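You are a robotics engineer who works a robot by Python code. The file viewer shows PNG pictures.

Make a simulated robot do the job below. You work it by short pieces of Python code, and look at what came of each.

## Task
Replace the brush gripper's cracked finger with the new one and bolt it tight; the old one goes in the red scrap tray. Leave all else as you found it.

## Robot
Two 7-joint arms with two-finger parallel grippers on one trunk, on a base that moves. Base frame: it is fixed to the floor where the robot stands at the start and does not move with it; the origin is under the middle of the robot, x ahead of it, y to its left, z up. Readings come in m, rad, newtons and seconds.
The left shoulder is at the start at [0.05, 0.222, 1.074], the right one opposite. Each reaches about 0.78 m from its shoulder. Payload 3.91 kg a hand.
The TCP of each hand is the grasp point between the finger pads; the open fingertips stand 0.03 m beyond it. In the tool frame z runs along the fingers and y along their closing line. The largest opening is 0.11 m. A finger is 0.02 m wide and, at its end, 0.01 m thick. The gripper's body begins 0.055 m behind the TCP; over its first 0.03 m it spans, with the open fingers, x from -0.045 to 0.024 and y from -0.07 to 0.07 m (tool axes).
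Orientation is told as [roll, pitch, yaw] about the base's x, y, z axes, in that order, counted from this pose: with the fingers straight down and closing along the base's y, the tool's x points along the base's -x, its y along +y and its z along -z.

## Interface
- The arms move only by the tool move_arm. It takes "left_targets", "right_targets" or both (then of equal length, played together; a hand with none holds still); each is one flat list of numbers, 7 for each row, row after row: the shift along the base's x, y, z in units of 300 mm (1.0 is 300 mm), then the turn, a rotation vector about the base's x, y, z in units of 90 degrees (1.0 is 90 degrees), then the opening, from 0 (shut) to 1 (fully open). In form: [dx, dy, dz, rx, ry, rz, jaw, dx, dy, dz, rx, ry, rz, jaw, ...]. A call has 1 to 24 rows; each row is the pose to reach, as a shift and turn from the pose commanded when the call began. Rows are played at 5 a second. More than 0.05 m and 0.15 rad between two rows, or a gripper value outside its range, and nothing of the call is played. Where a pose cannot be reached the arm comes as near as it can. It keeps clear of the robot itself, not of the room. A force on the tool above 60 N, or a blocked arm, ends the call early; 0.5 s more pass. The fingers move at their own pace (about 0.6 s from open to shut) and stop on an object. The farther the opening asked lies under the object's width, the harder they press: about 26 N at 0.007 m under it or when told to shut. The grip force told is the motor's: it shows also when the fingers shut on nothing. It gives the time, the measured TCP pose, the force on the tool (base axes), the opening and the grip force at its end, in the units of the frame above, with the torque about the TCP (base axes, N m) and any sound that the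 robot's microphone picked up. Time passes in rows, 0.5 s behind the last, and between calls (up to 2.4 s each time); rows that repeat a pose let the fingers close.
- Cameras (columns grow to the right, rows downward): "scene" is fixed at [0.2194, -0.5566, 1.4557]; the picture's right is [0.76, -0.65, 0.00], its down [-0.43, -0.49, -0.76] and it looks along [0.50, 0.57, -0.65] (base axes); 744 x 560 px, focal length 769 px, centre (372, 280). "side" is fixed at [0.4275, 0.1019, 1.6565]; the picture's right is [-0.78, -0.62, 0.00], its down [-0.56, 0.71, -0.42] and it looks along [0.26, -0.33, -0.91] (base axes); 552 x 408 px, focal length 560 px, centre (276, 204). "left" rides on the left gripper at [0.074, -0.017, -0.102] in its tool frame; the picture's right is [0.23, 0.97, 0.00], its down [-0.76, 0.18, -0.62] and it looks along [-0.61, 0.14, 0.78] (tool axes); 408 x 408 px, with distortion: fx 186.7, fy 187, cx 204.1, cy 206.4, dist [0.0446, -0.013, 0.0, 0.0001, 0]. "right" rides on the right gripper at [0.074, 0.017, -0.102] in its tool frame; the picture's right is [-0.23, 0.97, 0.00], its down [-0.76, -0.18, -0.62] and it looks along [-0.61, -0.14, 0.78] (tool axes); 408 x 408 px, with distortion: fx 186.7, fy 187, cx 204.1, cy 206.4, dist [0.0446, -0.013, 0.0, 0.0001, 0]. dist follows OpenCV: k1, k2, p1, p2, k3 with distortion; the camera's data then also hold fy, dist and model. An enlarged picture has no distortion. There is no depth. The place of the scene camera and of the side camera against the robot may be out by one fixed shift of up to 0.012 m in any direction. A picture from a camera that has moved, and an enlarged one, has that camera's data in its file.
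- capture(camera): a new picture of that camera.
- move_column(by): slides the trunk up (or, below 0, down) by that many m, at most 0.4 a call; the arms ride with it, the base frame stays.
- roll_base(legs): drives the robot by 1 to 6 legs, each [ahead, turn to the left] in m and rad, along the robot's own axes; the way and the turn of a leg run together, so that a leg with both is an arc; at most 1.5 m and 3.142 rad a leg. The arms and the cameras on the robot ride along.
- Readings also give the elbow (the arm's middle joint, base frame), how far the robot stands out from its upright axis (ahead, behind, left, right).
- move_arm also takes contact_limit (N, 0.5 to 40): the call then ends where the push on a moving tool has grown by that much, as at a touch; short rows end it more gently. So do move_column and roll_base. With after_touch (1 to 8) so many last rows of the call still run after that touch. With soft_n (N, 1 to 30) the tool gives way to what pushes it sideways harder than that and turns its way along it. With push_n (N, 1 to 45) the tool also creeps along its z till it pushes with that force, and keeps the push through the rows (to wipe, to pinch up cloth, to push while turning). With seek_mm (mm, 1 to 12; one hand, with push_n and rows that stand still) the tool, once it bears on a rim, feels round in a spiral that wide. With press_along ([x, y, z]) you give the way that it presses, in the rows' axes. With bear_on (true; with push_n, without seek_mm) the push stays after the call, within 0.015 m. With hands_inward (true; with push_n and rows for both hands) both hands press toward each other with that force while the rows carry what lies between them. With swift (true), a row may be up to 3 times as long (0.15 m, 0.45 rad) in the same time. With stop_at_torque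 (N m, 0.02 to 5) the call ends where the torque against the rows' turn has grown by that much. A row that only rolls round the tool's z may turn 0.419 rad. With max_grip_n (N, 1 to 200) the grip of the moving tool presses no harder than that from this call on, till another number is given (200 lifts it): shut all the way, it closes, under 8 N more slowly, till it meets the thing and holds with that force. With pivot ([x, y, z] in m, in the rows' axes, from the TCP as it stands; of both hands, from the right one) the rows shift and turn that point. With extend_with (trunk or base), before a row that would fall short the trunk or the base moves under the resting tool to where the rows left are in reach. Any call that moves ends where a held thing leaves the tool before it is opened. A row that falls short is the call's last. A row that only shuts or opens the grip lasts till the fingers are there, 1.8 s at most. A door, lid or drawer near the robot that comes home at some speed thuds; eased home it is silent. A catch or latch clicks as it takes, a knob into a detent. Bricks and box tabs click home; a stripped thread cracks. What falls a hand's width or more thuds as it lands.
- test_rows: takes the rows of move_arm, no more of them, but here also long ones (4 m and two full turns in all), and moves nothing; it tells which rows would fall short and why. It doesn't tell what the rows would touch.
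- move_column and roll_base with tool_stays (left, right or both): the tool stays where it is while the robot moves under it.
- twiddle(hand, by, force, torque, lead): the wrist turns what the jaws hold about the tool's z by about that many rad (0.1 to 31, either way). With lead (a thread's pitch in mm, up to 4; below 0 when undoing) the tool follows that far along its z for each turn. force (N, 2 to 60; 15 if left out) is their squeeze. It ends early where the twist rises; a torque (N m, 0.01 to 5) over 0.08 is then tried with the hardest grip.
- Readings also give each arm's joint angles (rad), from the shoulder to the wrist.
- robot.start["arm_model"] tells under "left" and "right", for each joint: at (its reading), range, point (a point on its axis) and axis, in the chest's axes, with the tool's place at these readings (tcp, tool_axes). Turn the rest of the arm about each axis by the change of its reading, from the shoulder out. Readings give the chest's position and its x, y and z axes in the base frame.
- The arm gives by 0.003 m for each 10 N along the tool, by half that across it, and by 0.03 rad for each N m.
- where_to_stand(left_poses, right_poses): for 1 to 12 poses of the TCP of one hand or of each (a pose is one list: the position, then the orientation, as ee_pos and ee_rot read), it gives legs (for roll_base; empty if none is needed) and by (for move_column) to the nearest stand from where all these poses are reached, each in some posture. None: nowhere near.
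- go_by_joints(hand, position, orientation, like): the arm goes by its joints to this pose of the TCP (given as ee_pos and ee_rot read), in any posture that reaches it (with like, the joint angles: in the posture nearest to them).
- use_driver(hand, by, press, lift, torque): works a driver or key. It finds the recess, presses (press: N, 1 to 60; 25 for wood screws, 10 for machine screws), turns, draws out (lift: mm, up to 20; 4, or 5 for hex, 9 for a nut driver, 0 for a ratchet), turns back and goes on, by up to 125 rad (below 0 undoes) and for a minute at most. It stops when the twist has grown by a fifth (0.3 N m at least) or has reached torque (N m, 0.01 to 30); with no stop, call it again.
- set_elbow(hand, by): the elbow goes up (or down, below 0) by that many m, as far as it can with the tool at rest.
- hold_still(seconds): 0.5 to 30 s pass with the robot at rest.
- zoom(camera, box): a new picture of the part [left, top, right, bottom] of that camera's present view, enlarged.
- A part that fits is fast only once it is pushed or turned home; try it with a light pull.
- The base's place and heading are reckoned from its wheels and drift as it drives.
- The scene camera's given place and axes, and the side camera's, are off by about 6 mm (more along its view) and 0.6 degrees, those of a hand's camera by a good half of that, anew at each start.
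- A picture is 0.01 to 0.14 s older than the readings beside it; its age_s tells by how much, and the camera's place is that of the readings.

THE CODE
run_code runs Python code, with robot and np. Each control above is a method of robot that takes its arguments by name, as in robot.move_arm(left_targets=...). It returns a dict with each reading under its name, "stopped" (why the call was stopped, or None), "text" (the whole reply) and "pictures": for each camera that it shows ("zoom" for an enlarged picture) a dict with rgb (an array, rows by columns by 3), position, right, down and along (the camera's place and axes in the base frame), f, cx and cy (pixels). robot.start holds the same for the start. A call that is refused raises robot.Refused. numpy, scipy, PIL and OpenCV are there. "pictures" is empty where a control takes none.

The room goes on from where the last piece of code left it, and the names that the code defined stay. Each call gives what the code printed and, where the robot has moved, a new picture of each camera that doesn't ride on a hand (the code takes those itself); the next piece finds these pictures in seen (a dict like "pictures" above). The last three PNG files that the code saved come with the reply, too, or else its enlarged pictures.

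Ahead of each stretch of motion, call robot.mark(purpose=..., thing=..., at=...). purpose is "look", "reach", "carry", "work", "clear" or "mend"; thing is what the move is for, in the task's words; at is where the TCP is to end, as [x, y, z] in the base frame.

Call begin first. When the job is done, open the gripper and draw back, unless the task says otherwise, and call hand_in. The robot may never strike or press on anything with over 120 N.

Request:
begin()

```text
The code runs in /workdir/runs/start0.
time_s: 0.0
left_ee_pos: [0.4613, 0.0561, 0.9904]
left_ee_rot: [-0.001, 0.001, 0.0]
left_wrist_force: [0.1, -0.3, -0.1]
left_ft_torque: [0.0, 0.03, 0.0]
left_grip_width: 0.1103
left_grip_force: 0.1
left_joint angles: [1.674, 0.342, -1.358, 1.491, -1.492, 1.824, -1.972]
left_elbow: [0.3359, 0.305, 1.1083]
right_ee_pos: [0.3434, -0.3076, 1.0358]
right_ee_rot: [0.003, 0.001, -0.001]
right_wrist_force: [0.1, -0.1, 0.5]
right_ft_torque: [-0.02, 0.02, 0.01]
right_grip_width: 0.1101
right_grip_force: 0.1
right_joint angles: [-0.216, 2.14, 0.48, 2.035, -0.979, 1.503, -2.496]
right_elbow: [0.1036, -0.4671, 1.2318]
trunk travel left (down, up): [-0.316, 0.167]
robot x, y, heading: [0.0019, -0.0011, -0.003]
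stands out: [0.507, 0.293, 0.369, 0.543]
chest position: [0.0004, -0.0, 1.0733]
chest axes: [[1.0, 0.0, 0.0], [0.0, 1.0, 0.0], [0.0, 0.0, 1.0]]
at 0 s; pictures: scene, side
```

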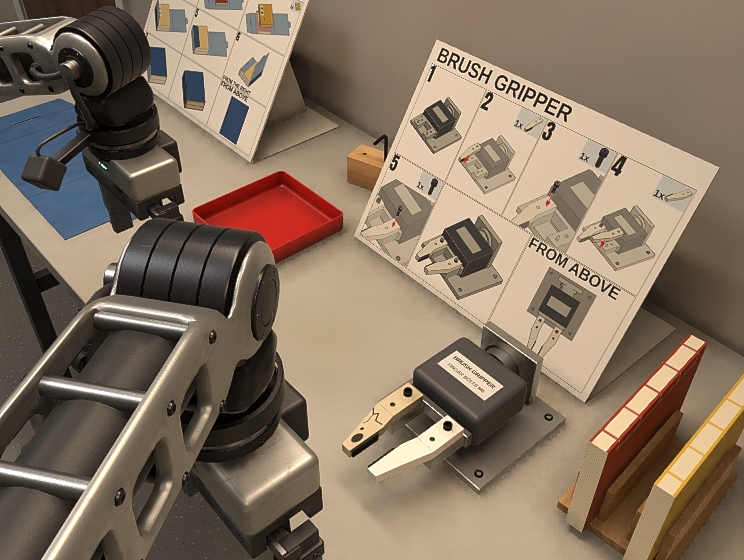

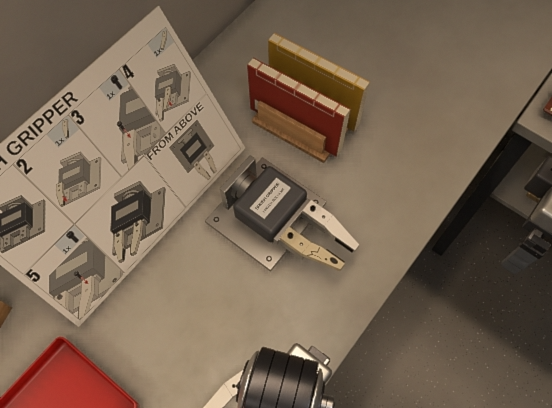

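```python
from PIL import Image
def sv(p,name):
    Image.fromarray(p['rgb']).save(name)
def zoom(cam,box,name):
    r=robot.zoom(camera=cam,box=box)
    p=r['pictures']['zoom']; sv(p,name); return p
z1=zoom('scene',[350,30,730,410],'z1.png')
z2=zoom('scene',[330,330,530,490],'z2.png')
z3=zoom('side',[250,170,380,290],'z3.png')
print({k:(v if k!='rgb' else v.shape) for k,v in z1.items()})
print(robot.start.keys())
print(robot.start['arm_model'])
```

```text
{'position': array([ 0.2194, -0.5566,  1.4557]), 'right': array([ 0.7557, -0.6549,  0.    ]), 'down': array([-0.4266, -0.4923, -0.7587]), 'along': array([ 0.4969,  0.5734, -0.6514]), 'f': 1133.7, 'cx': 195.8, 'cy': 368.4, 'age_s': 0.028, 'rgb': (560, 744, 3)}
dict_keys(['stopped', 'text', 'time_s', 'left_ee_pos', 'left_ee_rot', 'left_wrist_force', 'left_ft_torque', 'left_grip_width', 'left_grip_force', 'left_joint angles', 'left_elbow', 'right_ee_pos', 'right_ee_rot', 'right_wrist_force', 'right_ft_torque', 'right_grip_width', 'right_grip_force', 'right_joint angles', 'right_elbow', 'trunk travel left (down, up)', 'robot x, y, heading', 'stands out', 'chest position', 'chest axes', 'pictures', 'arm_model'])
{'left': {'at': [1.67342, 0.34226, -1.35856, 1.49051, -1.49138, 1.82335, -1.97275], 'range': [[-1.15192, 2.96706], [-0.40143, 2.56563], [-2.56563, 2.56563], [0.03491, 2.51327], [-2.86234, 2.86234], [-2.00713, 2.00713], [-3.00197, 3.00197]], 'point': [[0.05, 0.1578, 0.0], [0.05, 0.2222, 0.0], [0.1337, 0.2522, 0.0086], [0.335, 0.3037, 0.0336], [0.3881, 0.2298, 0.0582], [0.4623, 0.0553, 0.1071], [0.4623, 0.0553, 0.0521]], 'axis': [[0.0, -1.0, 0.0], [-0.1024, 0.0, 0.9947], [-0.937, -0.3356, -0.0965], [0.1704, -0.1983, -0.9652], [-0.379, 0.891, -0.25], [0.9202, 0.3914, 0.0], [0.0, 0.0001, 1.0]], 'slides': [False, False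, False, False, False, False, False], 'tcp': [0.4623, 0.0552, -0.0829], 'tool_axes': [[-1.0, -0.0002, 0.0], [-0.0002, 1.0, -0.0001], [0.0, -0.0001, -1.0]]}, 'right': {'at': [-0.21694, 2.1396, 0.48014, 2.03575, -0.97983, 1.50325, -2.49634], 'range': [[-1.15192, 2.96706], [-0.40143, 2.56563], [-2.56563, 2.56563], [0.03491, 2.51327], [-2.86234, 2.86234], [-2.00713, 2.00713], [-3.00197, 3.00197]], 'point': [[0.05, -0.1578, 0.0], [0.05, -0.2222, 0.0], [0.0604, -0.2975, 0.047], [0.1035, -0.468, 0.1603], [0.1876, -0.4255, 0.1653], [0.3437, -0.308, 0.1522], [0.3436, -0.3079, 0.0972]], 'axis': [[0.0, -1.0, 0.0], [-0.9766, 0.0, 0.2152], [0.1159, -0.8425, 0.5261], [-0.2903, 0.4778, 0.8291], [0.7971, 0.6002, -0.0668], [-0.6015, 0.7989, 0.001], [-0.0001, 0.0012, -1.0]], 'slides': [False, False, False, False, False, False, False], 'tcp': [0.3436, -0.3077, -0.0378], 'tool_axes': [[-1.0, 0.0, 0.0001], [0.0, 1.0, 0.0012], [-0.0001, 0.0012, -1.0]]}}
at 0 s; pictures: z1.png, z2.png, z3.png
```

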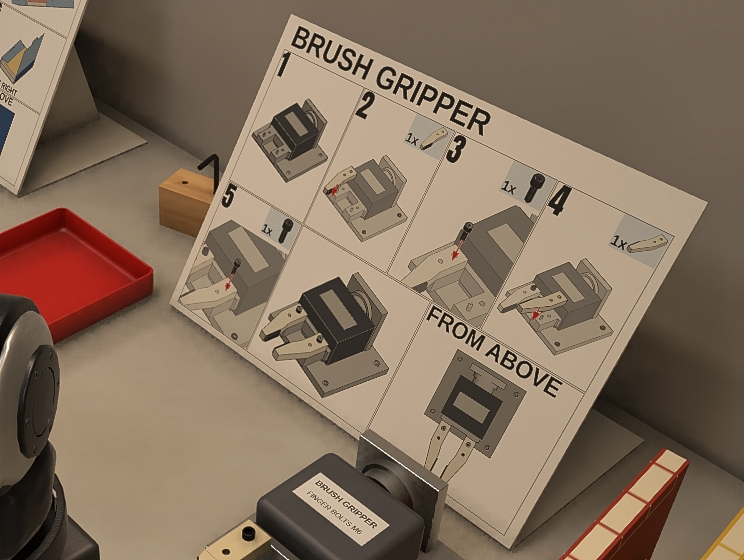

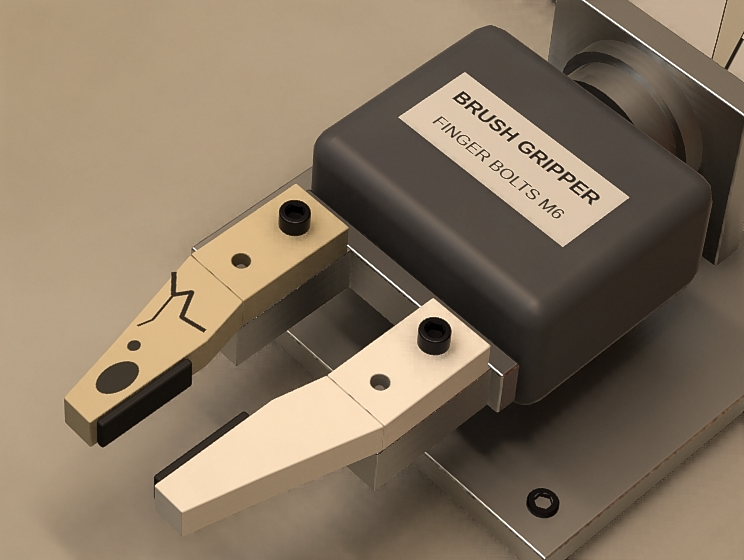

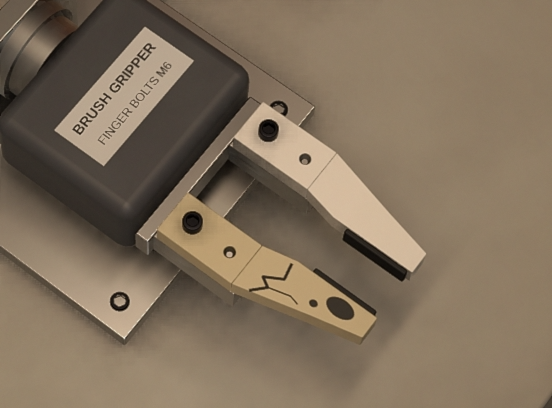

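```python
z1=zoom('scene',[400,55,620,220],'z1.png')
z2=zoom('scene',[350,140,520,310],'z2.png')
z3=zoom('scene',[490,130,710,290],'z3.png')
```

```text
at 0 s; pictures: z1.png, z2.png, z3.png
```

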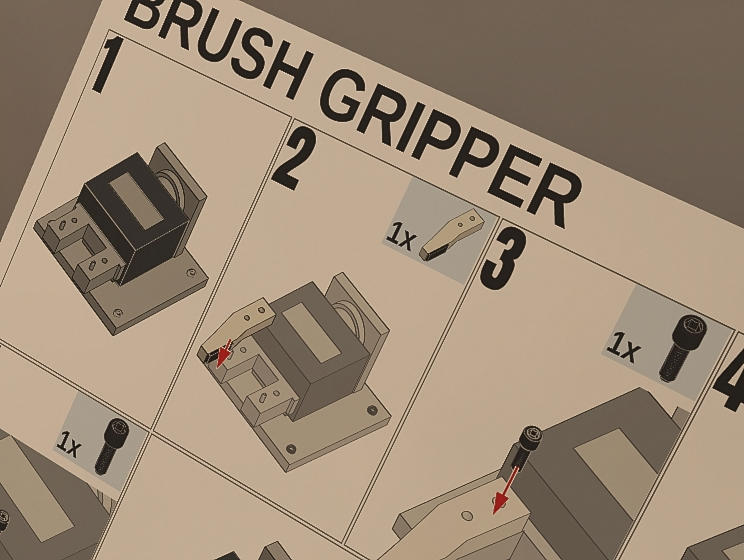

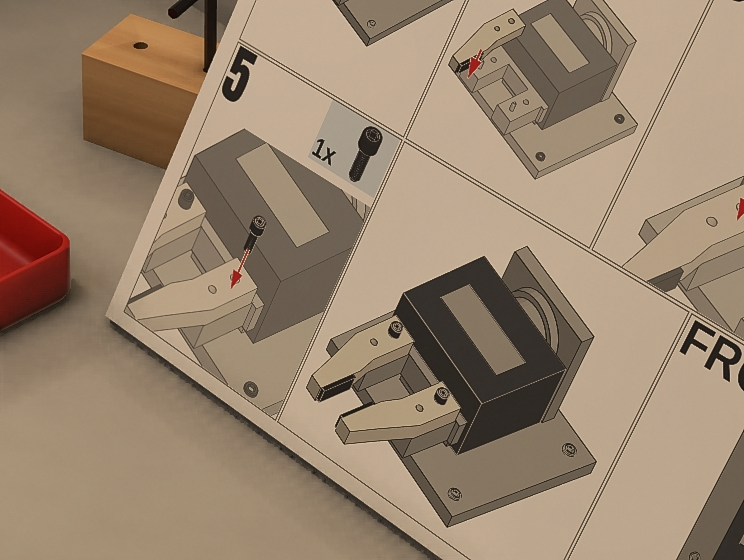

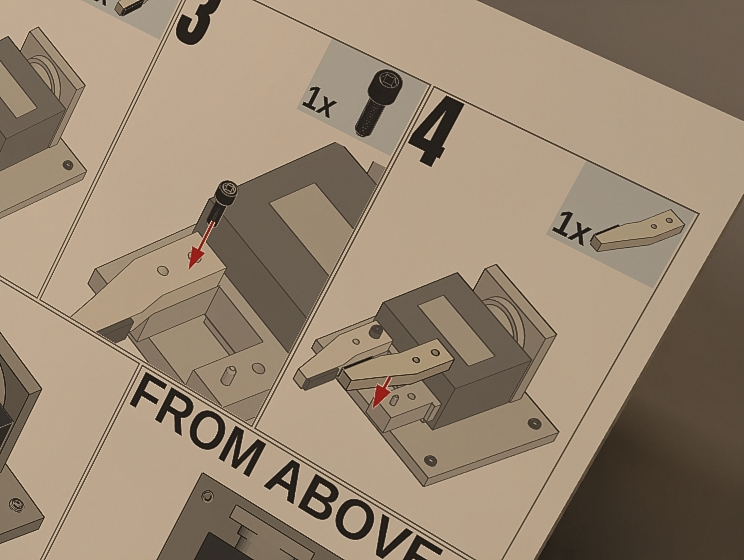

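```python
def cap(cam,name=None,scale=2):
    p=robot.capture(camera=cam)['pictures'][cam]
    if name:
        im=Image.fromarray(p['rgb']); im=im.resize((im.width*scale,im.height*scale),Image.LANCZOS); im.save(name)
    return p
L0=cap('left','l.png'); R0=cap('right','r.png')
print({k:(v if k!='rgb' else v.shape) for k,v in L0.items()})
print({k:(v if k!='rgb' else v.shape) for k,v in R0.items()})
z3=zoom('scene',[310,110,434,203],'z3.png')
```

```text
{'position': array([0.3889, 0.0375, 1.0924]), 'right': array([-2.260e-01,  9.741e-01, -1.000e-04]), 'down': array([0.7619, 0.1768, 0.6231]), 'along': array([ 0.607 ,  0.1408, -0.7822]), 'f': 186.7, 'cx': 204.1, 'cy': 206.4, 'fy': 187.0, 'dist': array([ 0.0446, -0.013 ,  0.    ,  0.0001,  0.    ]), 'model': 'radial', 'age_s': 0.021, 'rgb': (408, 408, 3)}
{'position': array([ 0.2695, -0.2902,  1.1387]), 'right': array([2.27e-01, 9.74e-01, 4.00e-04]), 'down': array([ 0.7625, -0.1779,  0.622 ]), 'along': array([ 0.6059, -0.1408, -0.783 ]), 'f': 186.7, 'cx': 204.1, 'cy': 206.4, 'fy': 187.0, 'dist': array([ 0.0446, -0.013 ,  0.    ,  0.0001,  0.    ]), 'model': 'radial', 'age_s': 0.039, 'rgb': (408, 408, 3)}
at 0 s; pictures: l.png, r.png, z3.png
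```

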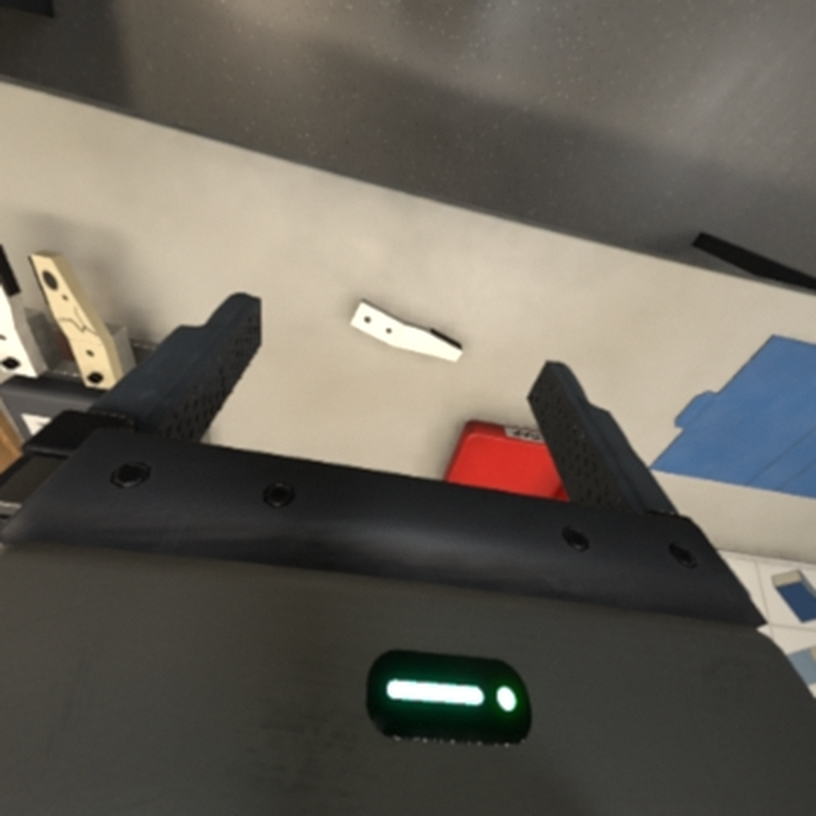

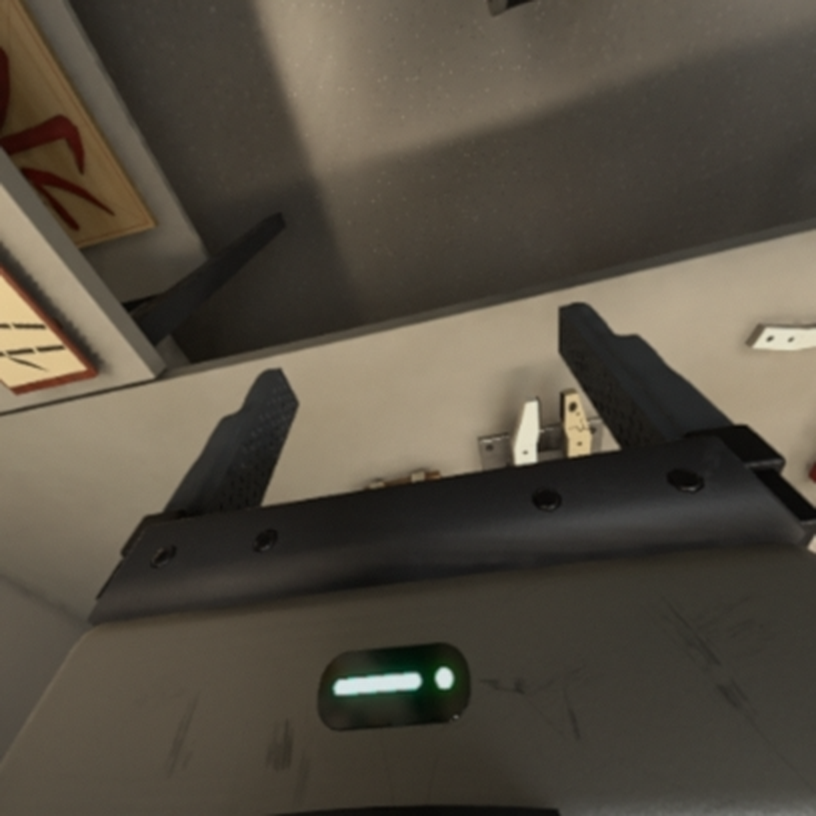

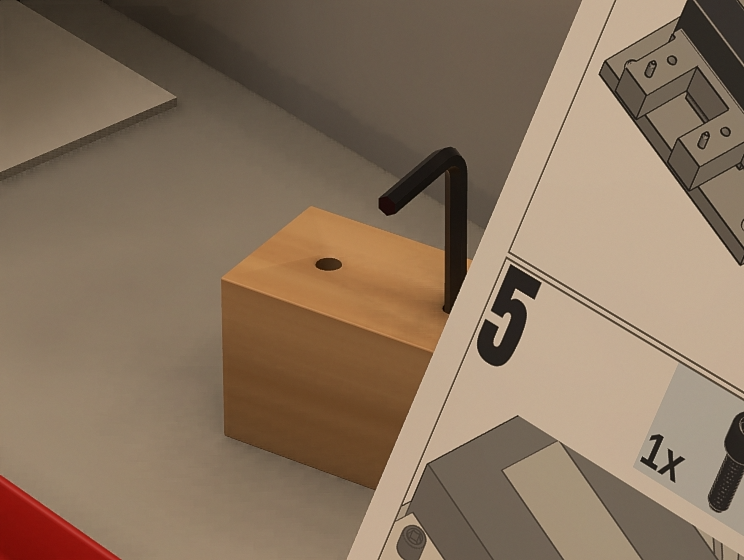

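```python
zs1=zoom('scene',[335,370,459,463],'z1.png')
zs2=zoom('side',[272,200,364,268],'z2.png')
zl=zoom('left',[165,130,241,206],'z3.png')
for z in (zs1,zs2,zl): print({k:(v if k!='rgb' else v.shape) for k,v in z.items()})
```

```text
{'position': array([ 0.2194, -0.5566,  1.4557]), 'right': array([ 0.7557, -0.6549,  0.    ]), 'down': array([-0.4266, -0.4923, -0.7587]), 'along': array([ 0.4969,  0.5734, -0.6514]), 'f': 4615.8, 'cx': 222.0, 'cy': -539.0, 'age_s': 0.028, 'rgb': (560, 744, 3)}
{'position': array([0.4275, 0.1019, 1.6565]), 'right': array([-0.7831, -0.6218,  0.    ]), 'down': array([-0.5648,  0.7114, -0.4182]), 'along': array([ 0.2601, -0.3275, -0.9083]), 'f': 3362.9, 'cx': 24.0, 'cy': 24.0, 'age_s': 0.047, 'rgb': (408, 552, 3)}
{'position': array([0.3889, 0.0375, 1.0924]), 'right': array([-2.260e-01,  9.741e-01, -1.000e-04]), 'down': array([0.7619, 0.1768, 0.6231]), 'along': array([ 0.607 ,  0.1408, -0.7822]), 'f': 1003.4, 'cx': 209.8, 'cy': 408.5, 'age_s': 0.021, 'rgb': (408, 408, 3)}
at 0 s; pictures: z1.png, z2.png, z3.png
```

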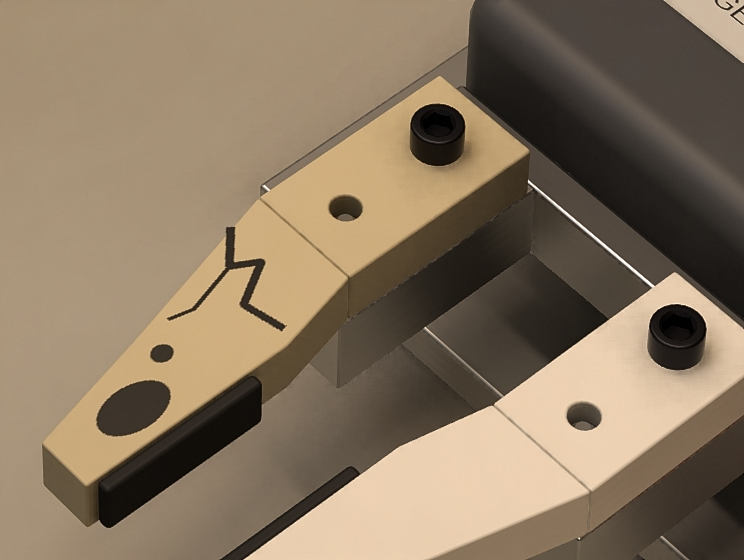

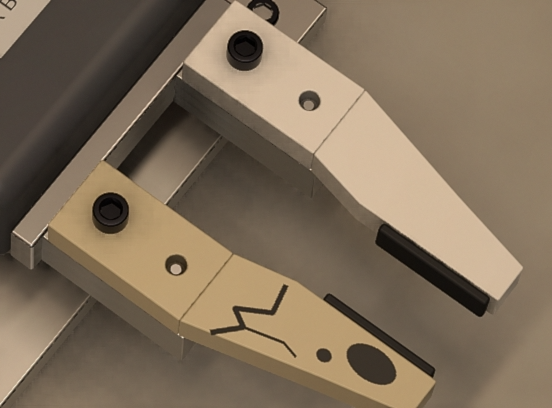

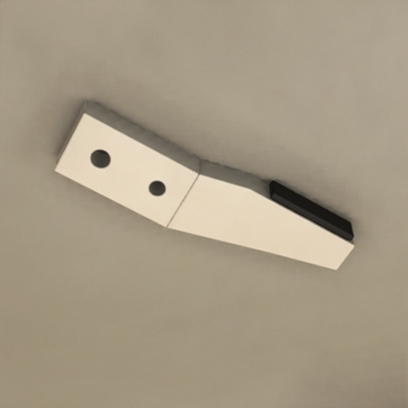

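```python
za=zoom('side',[0,280,170,406],'z1.png')
zb=zoom('side',[180,340,272,408],'z2.png')
zc=zoom('left',[0,115,100,215],'z3.png')
for z in (za,zb,zc): print({k:(v if k!='rgb' else v.shape) for k,v in z.items()})
```

```text
{'position': array([0.4275, 0.1019, 1.6565]), 'right': array([-0.7831, -0.6218,  0.    ]), 'down': array([-0.5648,  0.7114, -0.4182]), 'along': array([ 0.2601, -0.3275, -0.9083]), 'f': 1814.9, 'cx': 893.7, 'cy': -246.1, 'age_s': 0.047, 'rgb': (408, 552, 3)}
{'position': array([0.4275, 0.1019, 1.6565]), 'right': array([-0.7831, -0.6218,  0.    ]), 'down': array([-0.5648,  0.7114, -0.4182]), 'along': array([ 0.2601, -0.3275, -0.9083]), 'f': 3362.9, 'cx': 576.0, 'cy': -816.0, 'age_s': 0.047, 'rgb': (408, 552, 3)}
{'position': array([0.3889, 0.0375, 1.0924]), 'right': array([-2.260e-01,  9.741e-01, -1.000e-04]), 'down': array([0.7619, 0.1768, 0.6231]), 'along': array([ 0.607 ,  0.1408, -0.7822]), 'f': 777.4, 'cx': 827.8, 'cy': 372.7, 'age_s': 0.021, 'rgb': (408, 408, 3)}
at 0 s; pictures: z1.png, z2.png, z3.png
```

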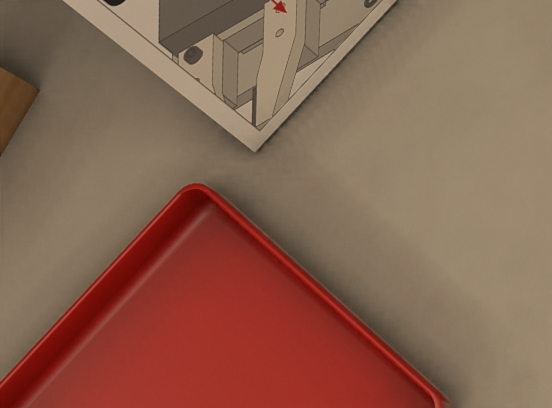

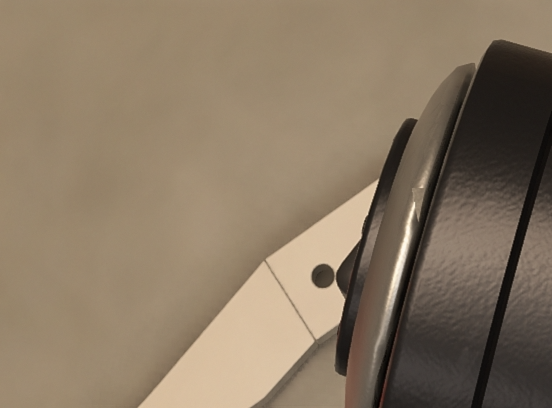

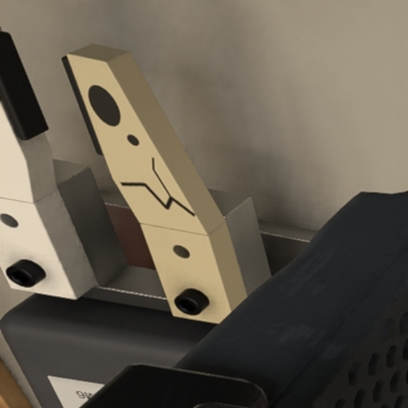

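```python
import cv2
from scipy.spatial.transform import Rotation as Rot
np.set_printoptions(precision=4,suppress=True,linewidth=160)
def ray(p,u,v):
    fx=p['f']; fy=p.get('fy',fx)
    if 'dist' in p:
        K=np.array([[fx,0,p['cx']],[0,fy,p['cy']],[0,0,1]])
        x,y=cv2.undistortPoints(np.array([[[u,v]]],float),K,np.array(p['dist']))[0,0]
    else:
        x,y=(u-p['cx'])/fx,(v-p['cy'])/fy
    d=x*np.array(p['right'])+y*np.array(p['down'])+np.array(p['along'])
    return np.array(p['position']),d/np.linalg.norm(d)
def tri(*obs):
    A=np.zeros((3,3));b=np.zeros(3);rs=[]
    for p,u,v in obs:
        o,d=ray(p,u,v);M=np.eye(3)-np.outer(d,d);A+=M;b+=M@o;rs.append((o,M))
    X=np.linalg.solve(A,b)
    return X,np.array([np.linalg.norm(M@(X-o)) for o,M in rs])
def onz(p,u,v,z):
    o,d=ray(p,u,v);return o+d*(z-o[2])/d[2]
def proj(p,X):
    d=np.array(X)-p['position'];x,y,z=d@p['right'],d@p['down'],d@p['along']
    x/=z;y/=z
    if 'dist' in p:
        k=p['dist'];r2=x*x+y*y;s=1+k[0]*r2+k[1]*r2*r2;x*=s;y*=s
    return np.array([p['cx']+p['f']*x,p['cy']+p.get('fy',p['f'])*y])
pts={'bolt':[(zs1,437.5,122),(zs2,110,210),(zc,187,303)],
'pin':[(zs1,345.5,208),(zs2,176,265),(zc,181,251)],
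'bolt2':[(zs1,678,324),(zs2,245,47),(zc,19,274)],
'pin2':[(zs1,584,416),(zs2,310,101),(zc,8,220)],
'c_out_back':[(zs1,441,75),(zs2,47,224),(zc,219,323)],
'c_in_back':[(zs1,530,151),(zs2,104,159),(zc,173,315)],
'k_out':[(zs1,261,199),(zs2,179,320),(zc,208,234)],
'k_in':[(zs1,349,276),(zs2,233,254),(zc,140,223)],
'tip_in':[(zs1,87,486),(zs2,436,381),(zc,68,54)],
}
for k,o in pts.items():
    print(k,tri(*o[:2]),tri(*o),tri(o[0],o[2])[0],tri(o[1],o[2])[0])
print('new pin',tri((zb,322.5,276),(zl,157,188)))
print('new k',tri((zb,265,260),(zl,167,227)),tri((zb,315,341),(zl,200,175)))
S0=robot.start['pictures']['scene'];D0=robot.start['pictures']['side']
print('manual corner',tri((za,256,152),(S0,355,236)))
print('block corner',tri((za,40,90),(S0,390,170)))
print('plate corner',tri((D0,271,269),(S0,479,489)))
print('tray corner',tri((za,195,184),(S0,343,213)))
```

```text
bolt (array([ 0.6108, -0.1672,  0.8285]), array([0.0025, 0.0025])) (array([ 0.6097, -0.1685,  0.8336]), array([0.004 , 0.0029, 0.003 ])) [ 0.6074 -0.1695  0.8353] [ 0.61   -0.1669  0.8378]
pin (array([ 0.5887, -0.1676,  0.8225]), array([0.0027, 0.0027])) (array([ 0.5881, -0.1687,  0.828 ]), array([0.0047, 0.0026, 0.0035])) [ 0.5862 -0.1697  0.8295] [ 0.5882 -0.1663  0.8339]
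bolt2 (array([ 0.6113, -0.2274,  0.828 ]), array([0.0025, 0.0025])) (array([ 0.6102, -0.2282,  0.8331]), array([0.0041, 0.0028, 0.0029])) [ 0.6081 -0.229   0.8346] [ 0.6105 -0.226   0.8375]
pin2 (array([ 0.5891, -0.2278,  0.822 ]), array([0.0027, 0.0027])) (array([ 0.5886, -0.2284,  0.8275]), array([0.0048, 0.0025, 0.0035])) [ 0.5868 -0.2292  0.8288] [ 0.5887 -0.2253  0.8335]
c_out_back (array([ 0.6228, -0.1556,  0.8224]), array([0.0025, 0.0025])) (array([ 0.6201, -0.1584,  0.8306]), array([0.0044, 0.0052, 0.0046])) [ 0.6163 -0.1609  0.8338] [ 0.6196 -0.1559  0.8366]
c_in_back (array([ 0.6223, -0.1796,  0.8228]), array([0.0025, 0.0025])) (array([ 0.6215, -0.1805,  0.8279]), array([0.0044, 0.0024, 0.0032])) [ 0.6195 -0.1813  0.8293] [ 0.6216 -0.1785  0.8329]
k_out (array([ 0.5789, -0.1561,  0.8222]), array([0.0026, 0.0026])) (array([ 0.5784, -0.1572,  0.8274]), array([0.0046, 0.0026, 0.0034])) [ 0.5765 -0.1582  0.8289] [ 0.5785 -0.1549  0.8333]
k_in (array([ 0.5788, -0.1795,  0.8226]), array([0.0027, 0.0027])) (array([ 0.5784, -0.1804,  0.8279]), array([0.0047, 0.0025, 0.0036])) [ 0.5767 -0.1814  0.8293] [ 0.5784 -0.1776  0.8343]
tip_in (array([ 0.5159, -0.1841,  0.8226]), array([0.003, 0.003])) (array([ 0.5164, -0.1849,  0.8274]), array([0.0052, 0.0022, 0.004 ])) [ 0.515  -0.1857  0.8285] [ 0.517  -0.1813  0.8352]
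new pin (array([0.5425, 0.0575, 0.7779]), array([0.0028, 0.0028]))
new k (array([0.5563, 0.0636, 0.778 ]), array([0.0026, 0.0026])) (array([0.5341, 0.0706, 0.7784]), array([0.0027, 0.0027]))
manual corner (array([0.794 , 0.1441, 0.7641]), array([0.0006, 0.0006]))
block corner (array([0.8829, 0.1805, 0.8185]), array([0.0097, 0.0097]))
plate corner (array([ 0.6858, -0.1868,  0.5736]), array([0.0334, 0.0334]))
tray corner (array([0.7943, 0.1713, 0.791 ]), array([0.0007, 0.0007]))
at 0 s; pictures: none, as the robot has not moved
```

```python
zk=z3
zt=0.766
b0=onz(zk,225,436,zt);print('block bottom corner',b0, onz(zk,376,489,zt))
for h in (0.80,0.81,0.815,0.82,0.825): print(h,proj(zk,[b0[0],b0[1],h]))
hb=0.816
for n,uv in dict(c1=(221,279),c2=(311,206),e=(432,352),hole=(328.5,264),key=(455,310)).items(): print(n,onz(zk,*uv,hb))
print('side block corner',onz(za,40,90,hb),onz(za,40,90,zt),onz(za,0,67,hb),onz(za,0,155,zt))
kb=onz(zk,455,310,hb)
for h in (0.85,0.855,0.86,0.865,0.87): print(h,proj(zk,[kb[0],kb[1],h]), onz(zk,386,205,h))
print('table edge',onz(L0,0,40,zt),onz(L0,400,143,zt),onz(R0,100,187,zt),onz(R0,400,115,zt),onz(D0,340,365,zt),onz(D0,510,130,zt),onz(S0,0,205,zt))
print('manual bottom',onz(S0,355,236,zt),onz(S0,585,402,zt),onz(D0,245,148,zt))
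print('manual top right',tri((S0,719,167),(D0,160,6)))
print('manual top left',onz(S0,436,40,1.02))
for uv in [(193,212),(282,172),(343,213)]: print('tray',onz(S0,*uv,0.791))
print('tray',onz(D0,137,403,0.791),onz(L0,234,211,0.791))
print('books',tri((S0,692,336),(D0,247,64)),tri((S0,590,441),(D0,346,120)))
print('leg',onz(S0,50,370,0),onz(L0,348,119,0),onz(R0,140,109,0),onz(D0,437,252,0))
```

```text
block bottom corner [0.8739 0.2591 0.766 ] [0.888  0.2133 0.766 ]
0.8 [222.2656 327.602 ]
0.81 [221.4618 295.0219]
0.815 [221.0567 278.6004]
0.82 [220.6494 262.0902]
0.825 [220.2399 245.4906]
c1 [0.8728 0.2577 0.816 ]
c2 [0.9145 0.2704 0.816 ]
e [0.8911 0.1951 0.816 ]
hole [0.8989 0.245  0.816 ]
key [0.909  0.2063 0.816 ]
side block corner [0.8742 0.1844 0.816 ] [0.9007 0.1893 0.766 ] [0.8975 0.1888 0.816 ] [0.891  0.2228 0.766 ]
0.85 [456.4842 195.0558] [0.8922 0.2144 0.85  ]
0.855 [456.7191 177.8109] [0.8867 0.208  0.855 ]
0.86 [456.9553 160.4699] [0.8811 0.2017 0.86  ]
0.865 [457.1929 143.0319] [0.8756 0.1953 0.865 ]
0.87 [457.4318 125.4962] [0.87   0.1889 0.87  ]
table edge [ 0.4365 -0.2196  0.766 ] [0.4312 0.3919 0.766 ] [ 0.4467 -0.5802  0.766 ] [0.4344 0.0318 0.766 ] [ 0.4348 -0.0662  0.766 ] [ 0.4356 -0.609   0.766 ] [0.4261 0.5639 0.766 ]
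manual bottom [0.7918 0.1422 0.766 ] [ 0.79  -0.276  0.766] [ 0.7973 -0.2724  0.766 ]
manual top right (array([ 0.9467, -0.2741,  1.0203]), array([0.0007, 0.0007]))
manual top left [0.9473 0.1499 1.02  ]
tray [0.6275 0.3185 0.791 ]
tray [0.7908 0.3207 0.791 ]
tray [0.7935 0.1713 0.791 ]
tray [0.6353 0.1668 0.791 ] [0.6206 0.1558 0.791 ]
books (array([ 0.8447, -0.3457,  0.8926]), array([0.0026, 0.0026])) (array([ 0.6501, -0.3593,  0.8945]), array([0., 0.]))
leg [0.4764 0.997  0.    ] [0.4817 0.8486 0.    ] [ 0.4118 -0.6817  0.    ] [ 0.4043 -0.6792  0.    ]
at 0 s; pictures: none, as the robot has not moved
```

```python
zg=zoom('scene',[0,0,320,240],'z1.png')
zg2=zoom('scene',[130,370,380,558],'z2.png')
zg3=zoom('side',[220,320,340,408],'z3.png')
from PIL import ImageDraw
def box_draw(p,name,tcp,R,boxes):
    im=Image.fromarray(p['rgb']);d=ImageDraw.Draw(im)
    for (x0,x1,y0,y1,z0,z1),col in boxes:
        C=[np.array([x,y,z]) for x in (x0,x1) for y in (y0,y1) for z in (z0,z1)]
        for i in range(8):
            for j in range(i):
                if np.sum(C[i]!=C[j])==1:
                    d.line([tuple(proj(p,tcp+R@C[i])),tuple(proj(p,tcp+R@C[j]))],fill=col)
    im.save(name)
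R00=np.diag([-1.,1,-1])
def Rt(rpy): return Rot.from_euler('xyz',rpy).as_matrix()@R00
st=robot.start
bx=[((-0.045,0.024,-0.07,0.07,-0.085,-0.055),'lime'),((-0.01,0.01,0.055,0.065,0.0,0.03),'red'),((-0.01,0.01,-0.065,-0.055,0.0,0.03),'red')]
box_draw(zg,'z1.png',np.array(st['left_ee_pos']),Rt(st['left_ee_rot']),bx)
box_draw(zg2,'z2.png',np.array(st['right_ee_pos']),Rt(st['right_ee_rot']),bx)
box_draw(zg3,'z3.png',np.array(st['left_ee_pos']),Rt(st['left_ee_rot']),bx)
for yaw in (0.3,0.7):
    print(robot.where_to_stand(left_poses=[[0.909,0.206,0.85,0,0,yaw],[0.909,0.206,0.93,0,0,yaw],[0.61,-0.168,0.91,0,0,0]],right_poses=[[0.61,-0.168,0.86,0,0,0],[0.55,0.06,0.8,0,0,1.2]]))
```

```text
{'stopped': None, 'text': 'legs: [[0.0, 0.588], [0.2704, 0.0], [0.0, -1.112]]\nby: 0.0', 'legs': [[0.0, 0.588], [0.2704, 0.0], [0.0, -1.112]], 'by': 0.0, 'pictures': {}}
{'stopped': None, 'text': 'legs: [[0.0, 0.588], [0.2704, 0.0], [0.0, -1.112]]\nby: 0.0', 'legs': [[0.0, 0.588], [0.2704, 0.0], [0.0, -1.112]], 'by': 0.0, 'pictures': {}}
at 0 s; pictures: scene, side, z1.png, z2.png, z3.png
```

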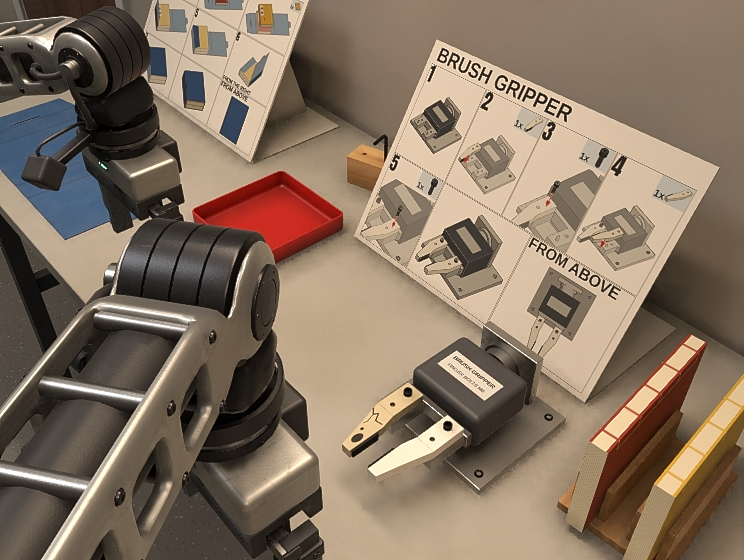

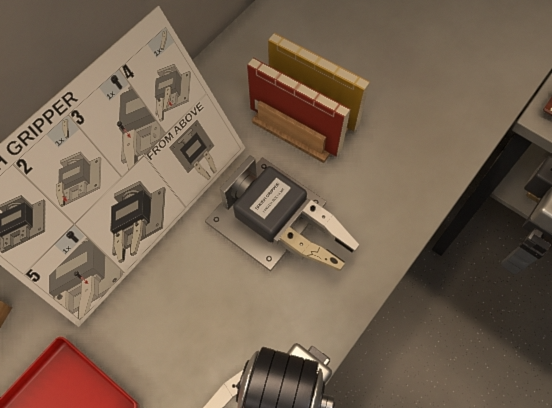

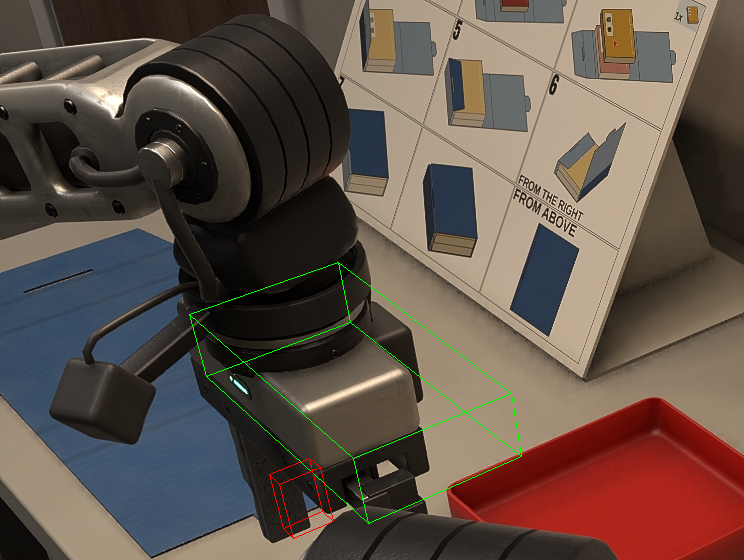

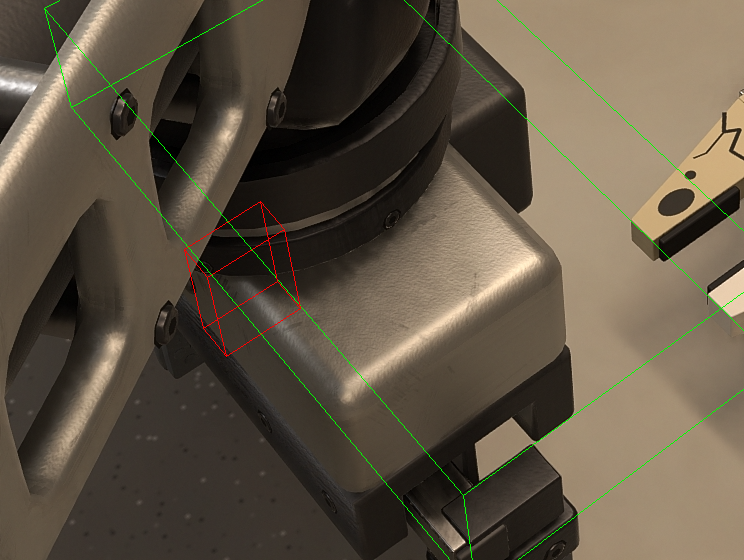

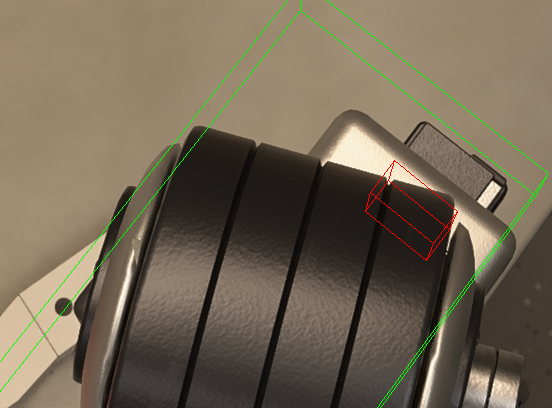

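```python
from scipy.optimize import least_squares
AM=robot.start['arm_model']
def fk(h,q,all=False):
    m=AM[h];R=np.eye(3);t=np.zeros(3);P=[]
    for i in range(7):
        p=np.array(m['point'][i]);a=np.array(m['axis'][i]);a=a/np.linalg.norm(a)
        P.append(R@p+t)
        Ri=Rot.from_rotvec(a*(q[i]-m['at'][i])).as_matrix()
        t=t+R@(p-Ri@p);R=R@Ri
    out=(R@np.array(m['tcp'])+t,R@np.array(m['tool_axes']).T)
    return out+(P,) if all else out
def ik(h,pos,Rm,b,q0,cz=1.0733):
    Rb=Rot.from_euler('z',b[2]).as_matrix()
    p=Rb.T@(np.array(pos)-[b[0],b[1],cz]);Rr=Rb.T@Rm
    rg=np.array(AM[h]['range'])
    def f(q):
        x,R=fk(h,q)
        return np.r_[(x-p)*10,Rot.from_matrix(R@Rr.T).as_rotvec()*2,0.01*(q-q0)]
    s=least_squares(f,np.clip(q0,rg[:,0]+1e-3,rg[:,1]-1e-3),bounds=(rg[:,0],rg[:,1]))
    return s.x,np.linalg.norm(s.fun[:3])/10,Rb@fk(h,s.x,True)[2][3]+[b[0],b[1],cz]
print(onz(zl,100,158,0.78),onz(zl,157,188,0.78),onz(zl,354,246,0.78))
LP={'key':([0.909,0.206,0.86],0.2),'keyup':([0.909,0.206,0.92],0.2),'bolt':([0.61,-0.168,0.915],0),'old':([0.595,-0.168,0.845],0),'tray':([0.71,0.245,0.80],-0.6),'new':([0.54,0.05,0.80],-1.85)}
for b in ([0.225,0.10,-0.5],[0.225,0.0,-0.5],[0.225,0.15,-0.524]):
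    print(b);q=np.array(AM['left']['at'])
    for k,(p,y) in LP.items():
        q,e,el=ik('left',p,Rt([0,0,y]),b,q);print(' ',k,q,round(e,4),el)
    print('  R',ik('right',[0.61,-0.168,0.865],Rt([0,0,0]),b,np.array(AM['right']['at'])))
print(robot.where_to_stand(left_poses=[p+[0,0,y] for p,y in LP.values()],right_poses=[[0.61,-0.168,0.86,0,0,0]])['text'])
print(robot.where_to_stand(left_poses=[[0.909,0.206,0.86,0,0,0.2]])['text'])
```

```text
[0.536  0.0342 0.78  ] [0.5423 0.0547 0.78  ] [0.5485 0.1267 0.78  ]
[0.225, 0.1, -0.5]
  key [ 1.4695  0.8476 -1.4587  0.959  -1.6461  1.5617 -2.3336] 0.0 [0.6613 0.3542 1.0541]
  keyup [ 1.5827  0.8434 -1.4438  0.9526 -1.6432  1.6859 -2.3361] 0.0 [0.6623 0.3526 1.0784]
  bolt [ 1.5679  0.0292 -1.4557  1.2474 -1.6101  1.6788 -1.4256] 0.0 [0.6317 0.1183 1.0748]
  old [ 1.4509  0.027  -1.5356  1.2882 -1.6947  1.5678 -1.3823] 0.0 [0.6295 0.1186 1.0384]
  tray [ 1.3588  1.3944 -1.6298  2.0182 -1.7228  1.3464 -2.5994] 0.0 [0.5757 0.4915 1.057 ]
  new [ 1.3884  0.6773 -1.7135  2.2529 -1.8447  1.4637 -2.8909] 0.0 [0.6679 0.3062 1.0262]
  R (array([-1.1519,  2.5656,  1.0332,  1.8609, -1.3206,  0.9786, -2.4938]), np.float64(0.05530804081713758), array([ 0.3028, -0.364 ,  1.1692]))
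[0.225, 0.0, -0.5]
  key [ 1.4567  1.0458 -1.4567  0.9824 -1.6266  1.5517 -2.5077] 0.0 [0.6394 0.309  1.0566]
  keyup [ 1.5802  1.0413 -1.439   0.9761 -1.6454  1.6891 -2.5109] 0.0 [0.6407 0.3074 1.0775]
  bolt [ 1.5629  0.371  -1.458   1.7151 -1.5622  1.6805 -1.2974] 0.0 [0.668  0.113  1.0733]
  old [ 1.4448  0.3639 -1.5491  1.7521 -1.6907  1.5691 -1.2546] 0.0 [0.6657 0.1119 1.0379]
  tray [ 1.3477  1.665  -1.6536  1.989  -1.6782  1.284  -2.9029] 0.0 [0.5111 0.4367 1.0735]
  new [ 1.5074  1.0604 -1.9178  2.5078 -1.9189  1.3624 -3.002 ] 0.0 [0.6369 0.3137 1.0563]
  R (array([-1.1519,  2.5656,  1.101 ,  2.0366, -1.3792,  0.871 , -2.2878]), np.float64(0.09437312726423189), array([ 0.3029, -0.4635,  1.1705]))
[0.225, 0.15, -0.524]
  key [ 1.4748  0.7705 -1.4611  0.9281 -1.6513  1.5635 -2.2635] 0.0 [0.6722 0.3712 1.0537]
  keyup [ 1.5851  0.7663 -1.4468  0.9214 -1.6437  1.6835 -2.2659] 0.0 [0.6731 0.3696 1.0791]
  bolt [ 1.5798 -0.1352 -1.4567  0.9575 -1.6285  1.668  -1.5272] 0.0 [0.6026 0.1194 1.0782]
  old [ 1.458  -0.1333 -1.5299  1.0058 -1.695   1.5579 -1.4799] 0.0 [0.6014 0.1206 1.0412]
  tray [ 1.3676  1.2789 -1.6278  2.0069 -1.7325  1.3684 -2.4714] 0.0 [0.6079 0.508  1.0511]
  new [ 1.403   0.536  -1.7031  2.1136 -1.8082  1.4608 -2.8673] 0.0 [0.6737 0.3032 1.0263]
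  R (array([-1.1519,  2.5656,  0.9985,  1.7647, -1.2861,  1.002 , -2.6286]), np.float64(0.04733033595747855), array([ 0.2915, -0.316 ,  1.1686]))
legs: [[0.3, 0.0], [0.0, -0.262]]
by: -0.2
legs: [[0.0, 0.321], [0.2372, 0.0], [0.0, -1.368]]
by: 0.0
at 0 s; pictures: scene, side
```

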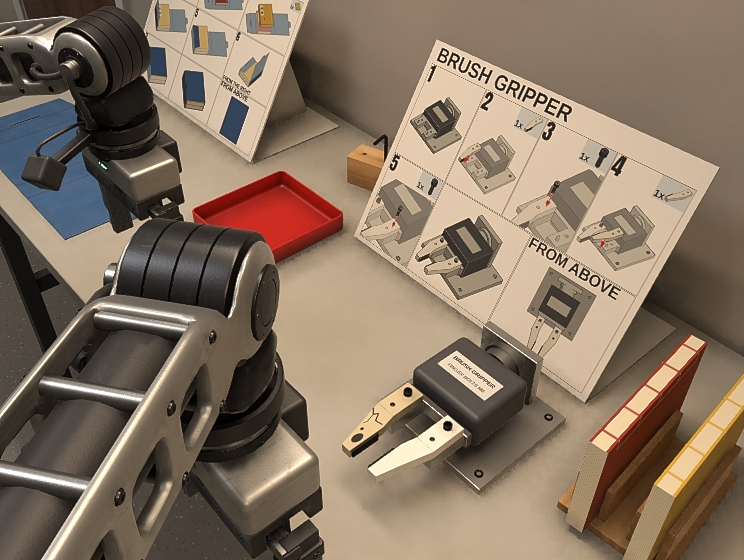

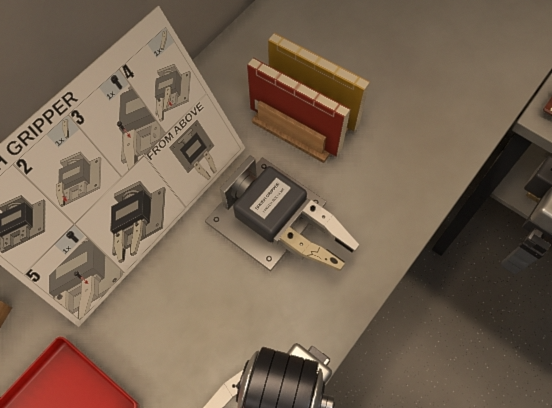

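```python
robot.mark(purpose='reach',thing='hex key',at=[0.657,-0.07,0.99])
r=robot.roll_base(legs=[[0.03,0.50],[0.19,0.0],[0.03,-1.0]])
print(r['text']);st=r
L1=cap('left','l.png');R1=cap('right','r.png')
```

```text
time_s: 5.6
left_ee_pos: [0.6575, -0.081, 0.9916]
left_ee_rot: [-0.001, -0.001, -0.52]
left_wrist_force: [0.0, 0.4, -0.5]
left_ft_torque: [-0.01, 0.02, 0.06]
left_grip_width: 0.1103
left_grip_force: 0.0
left_joint angles: [1.674, 0.344, -1.358, 1.492, -1.491, 1.824, -1.972]
left_elbow: [0.6693, 0.1964, 1.1075]
right_ee_pos: [0.3731, -0.3374, 1.036]
right_ee_rot: [0.001, 0.0, -0.518]
right_wrist_force: [-0.2, 0.0, -0.5]
right_ft_torque: [0.01, 0.04, 0.01]
right_grip_width: 0.1101
right_grip_force: 0.1
right_joint angles: [-0.216, 2.138, 0.48, 2.037, -0.981, 1.503, -2.496]
right_elbow: [0.0831, -0.3591, 1.236]
trunk travel left (down, up): [-0.316, 0.167]
robot x, y, heading: [0.2318, 0.1001, -0.525]
stands out: [0.507, 0.293, 0.37, 0.543]
chest position: [0.2269, 0.0993, 1.0734]
chest axes: [[0.8689, -0.495, -0.0001], [0.495, 0.8689, -0.0002], [0.0001, 0.0001, 1.0]]
at 6 s; pictures: scene, side, l.png, r.png
```

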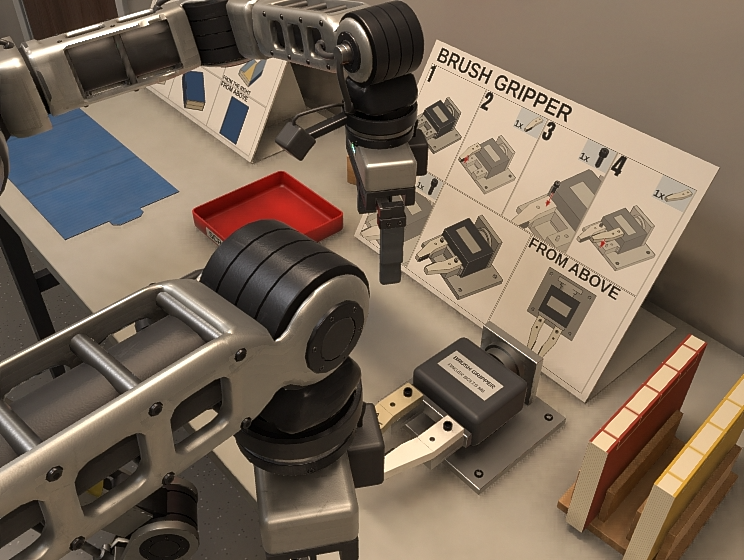

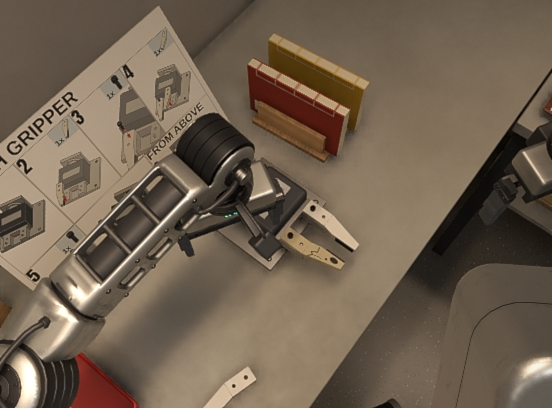

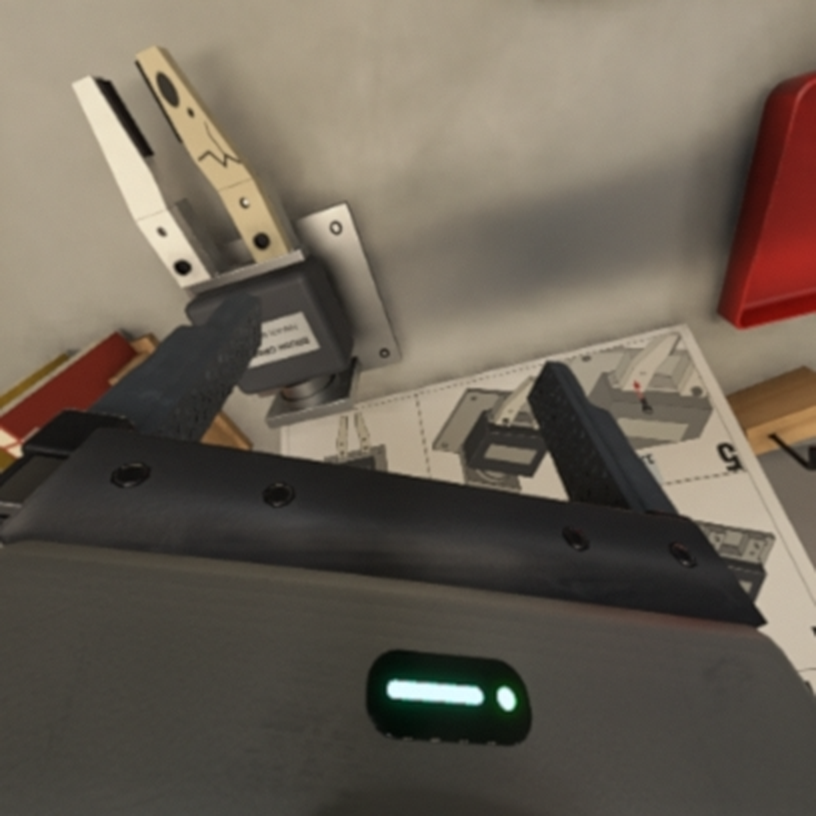

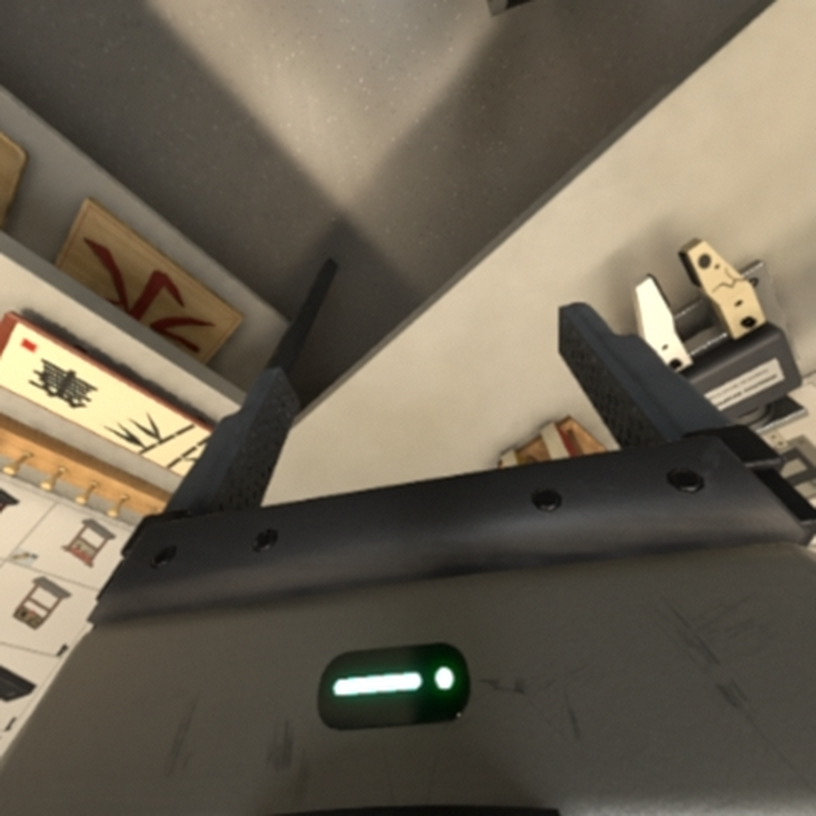

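```python
l1a=zoom('left',[30,15,160,145],'z1.png')
r1a=zoom('right',[310,110,390,190],'z2.png')
l1b=zoom('left',[325,155,408,238],'z3.png')
def up(p,name,s=2):
    im=Image.fromarray(p['rgb']); im.resize((im.width*s,im.height*s),Image.BICUBIC).save(name)
up(l1a,'z1.png');up(r1a,'z2.png');up(l1b,'z3.png')
st1=st
```

```text
at 6 s; pictures: z1.png, z2.png, z3.png
```

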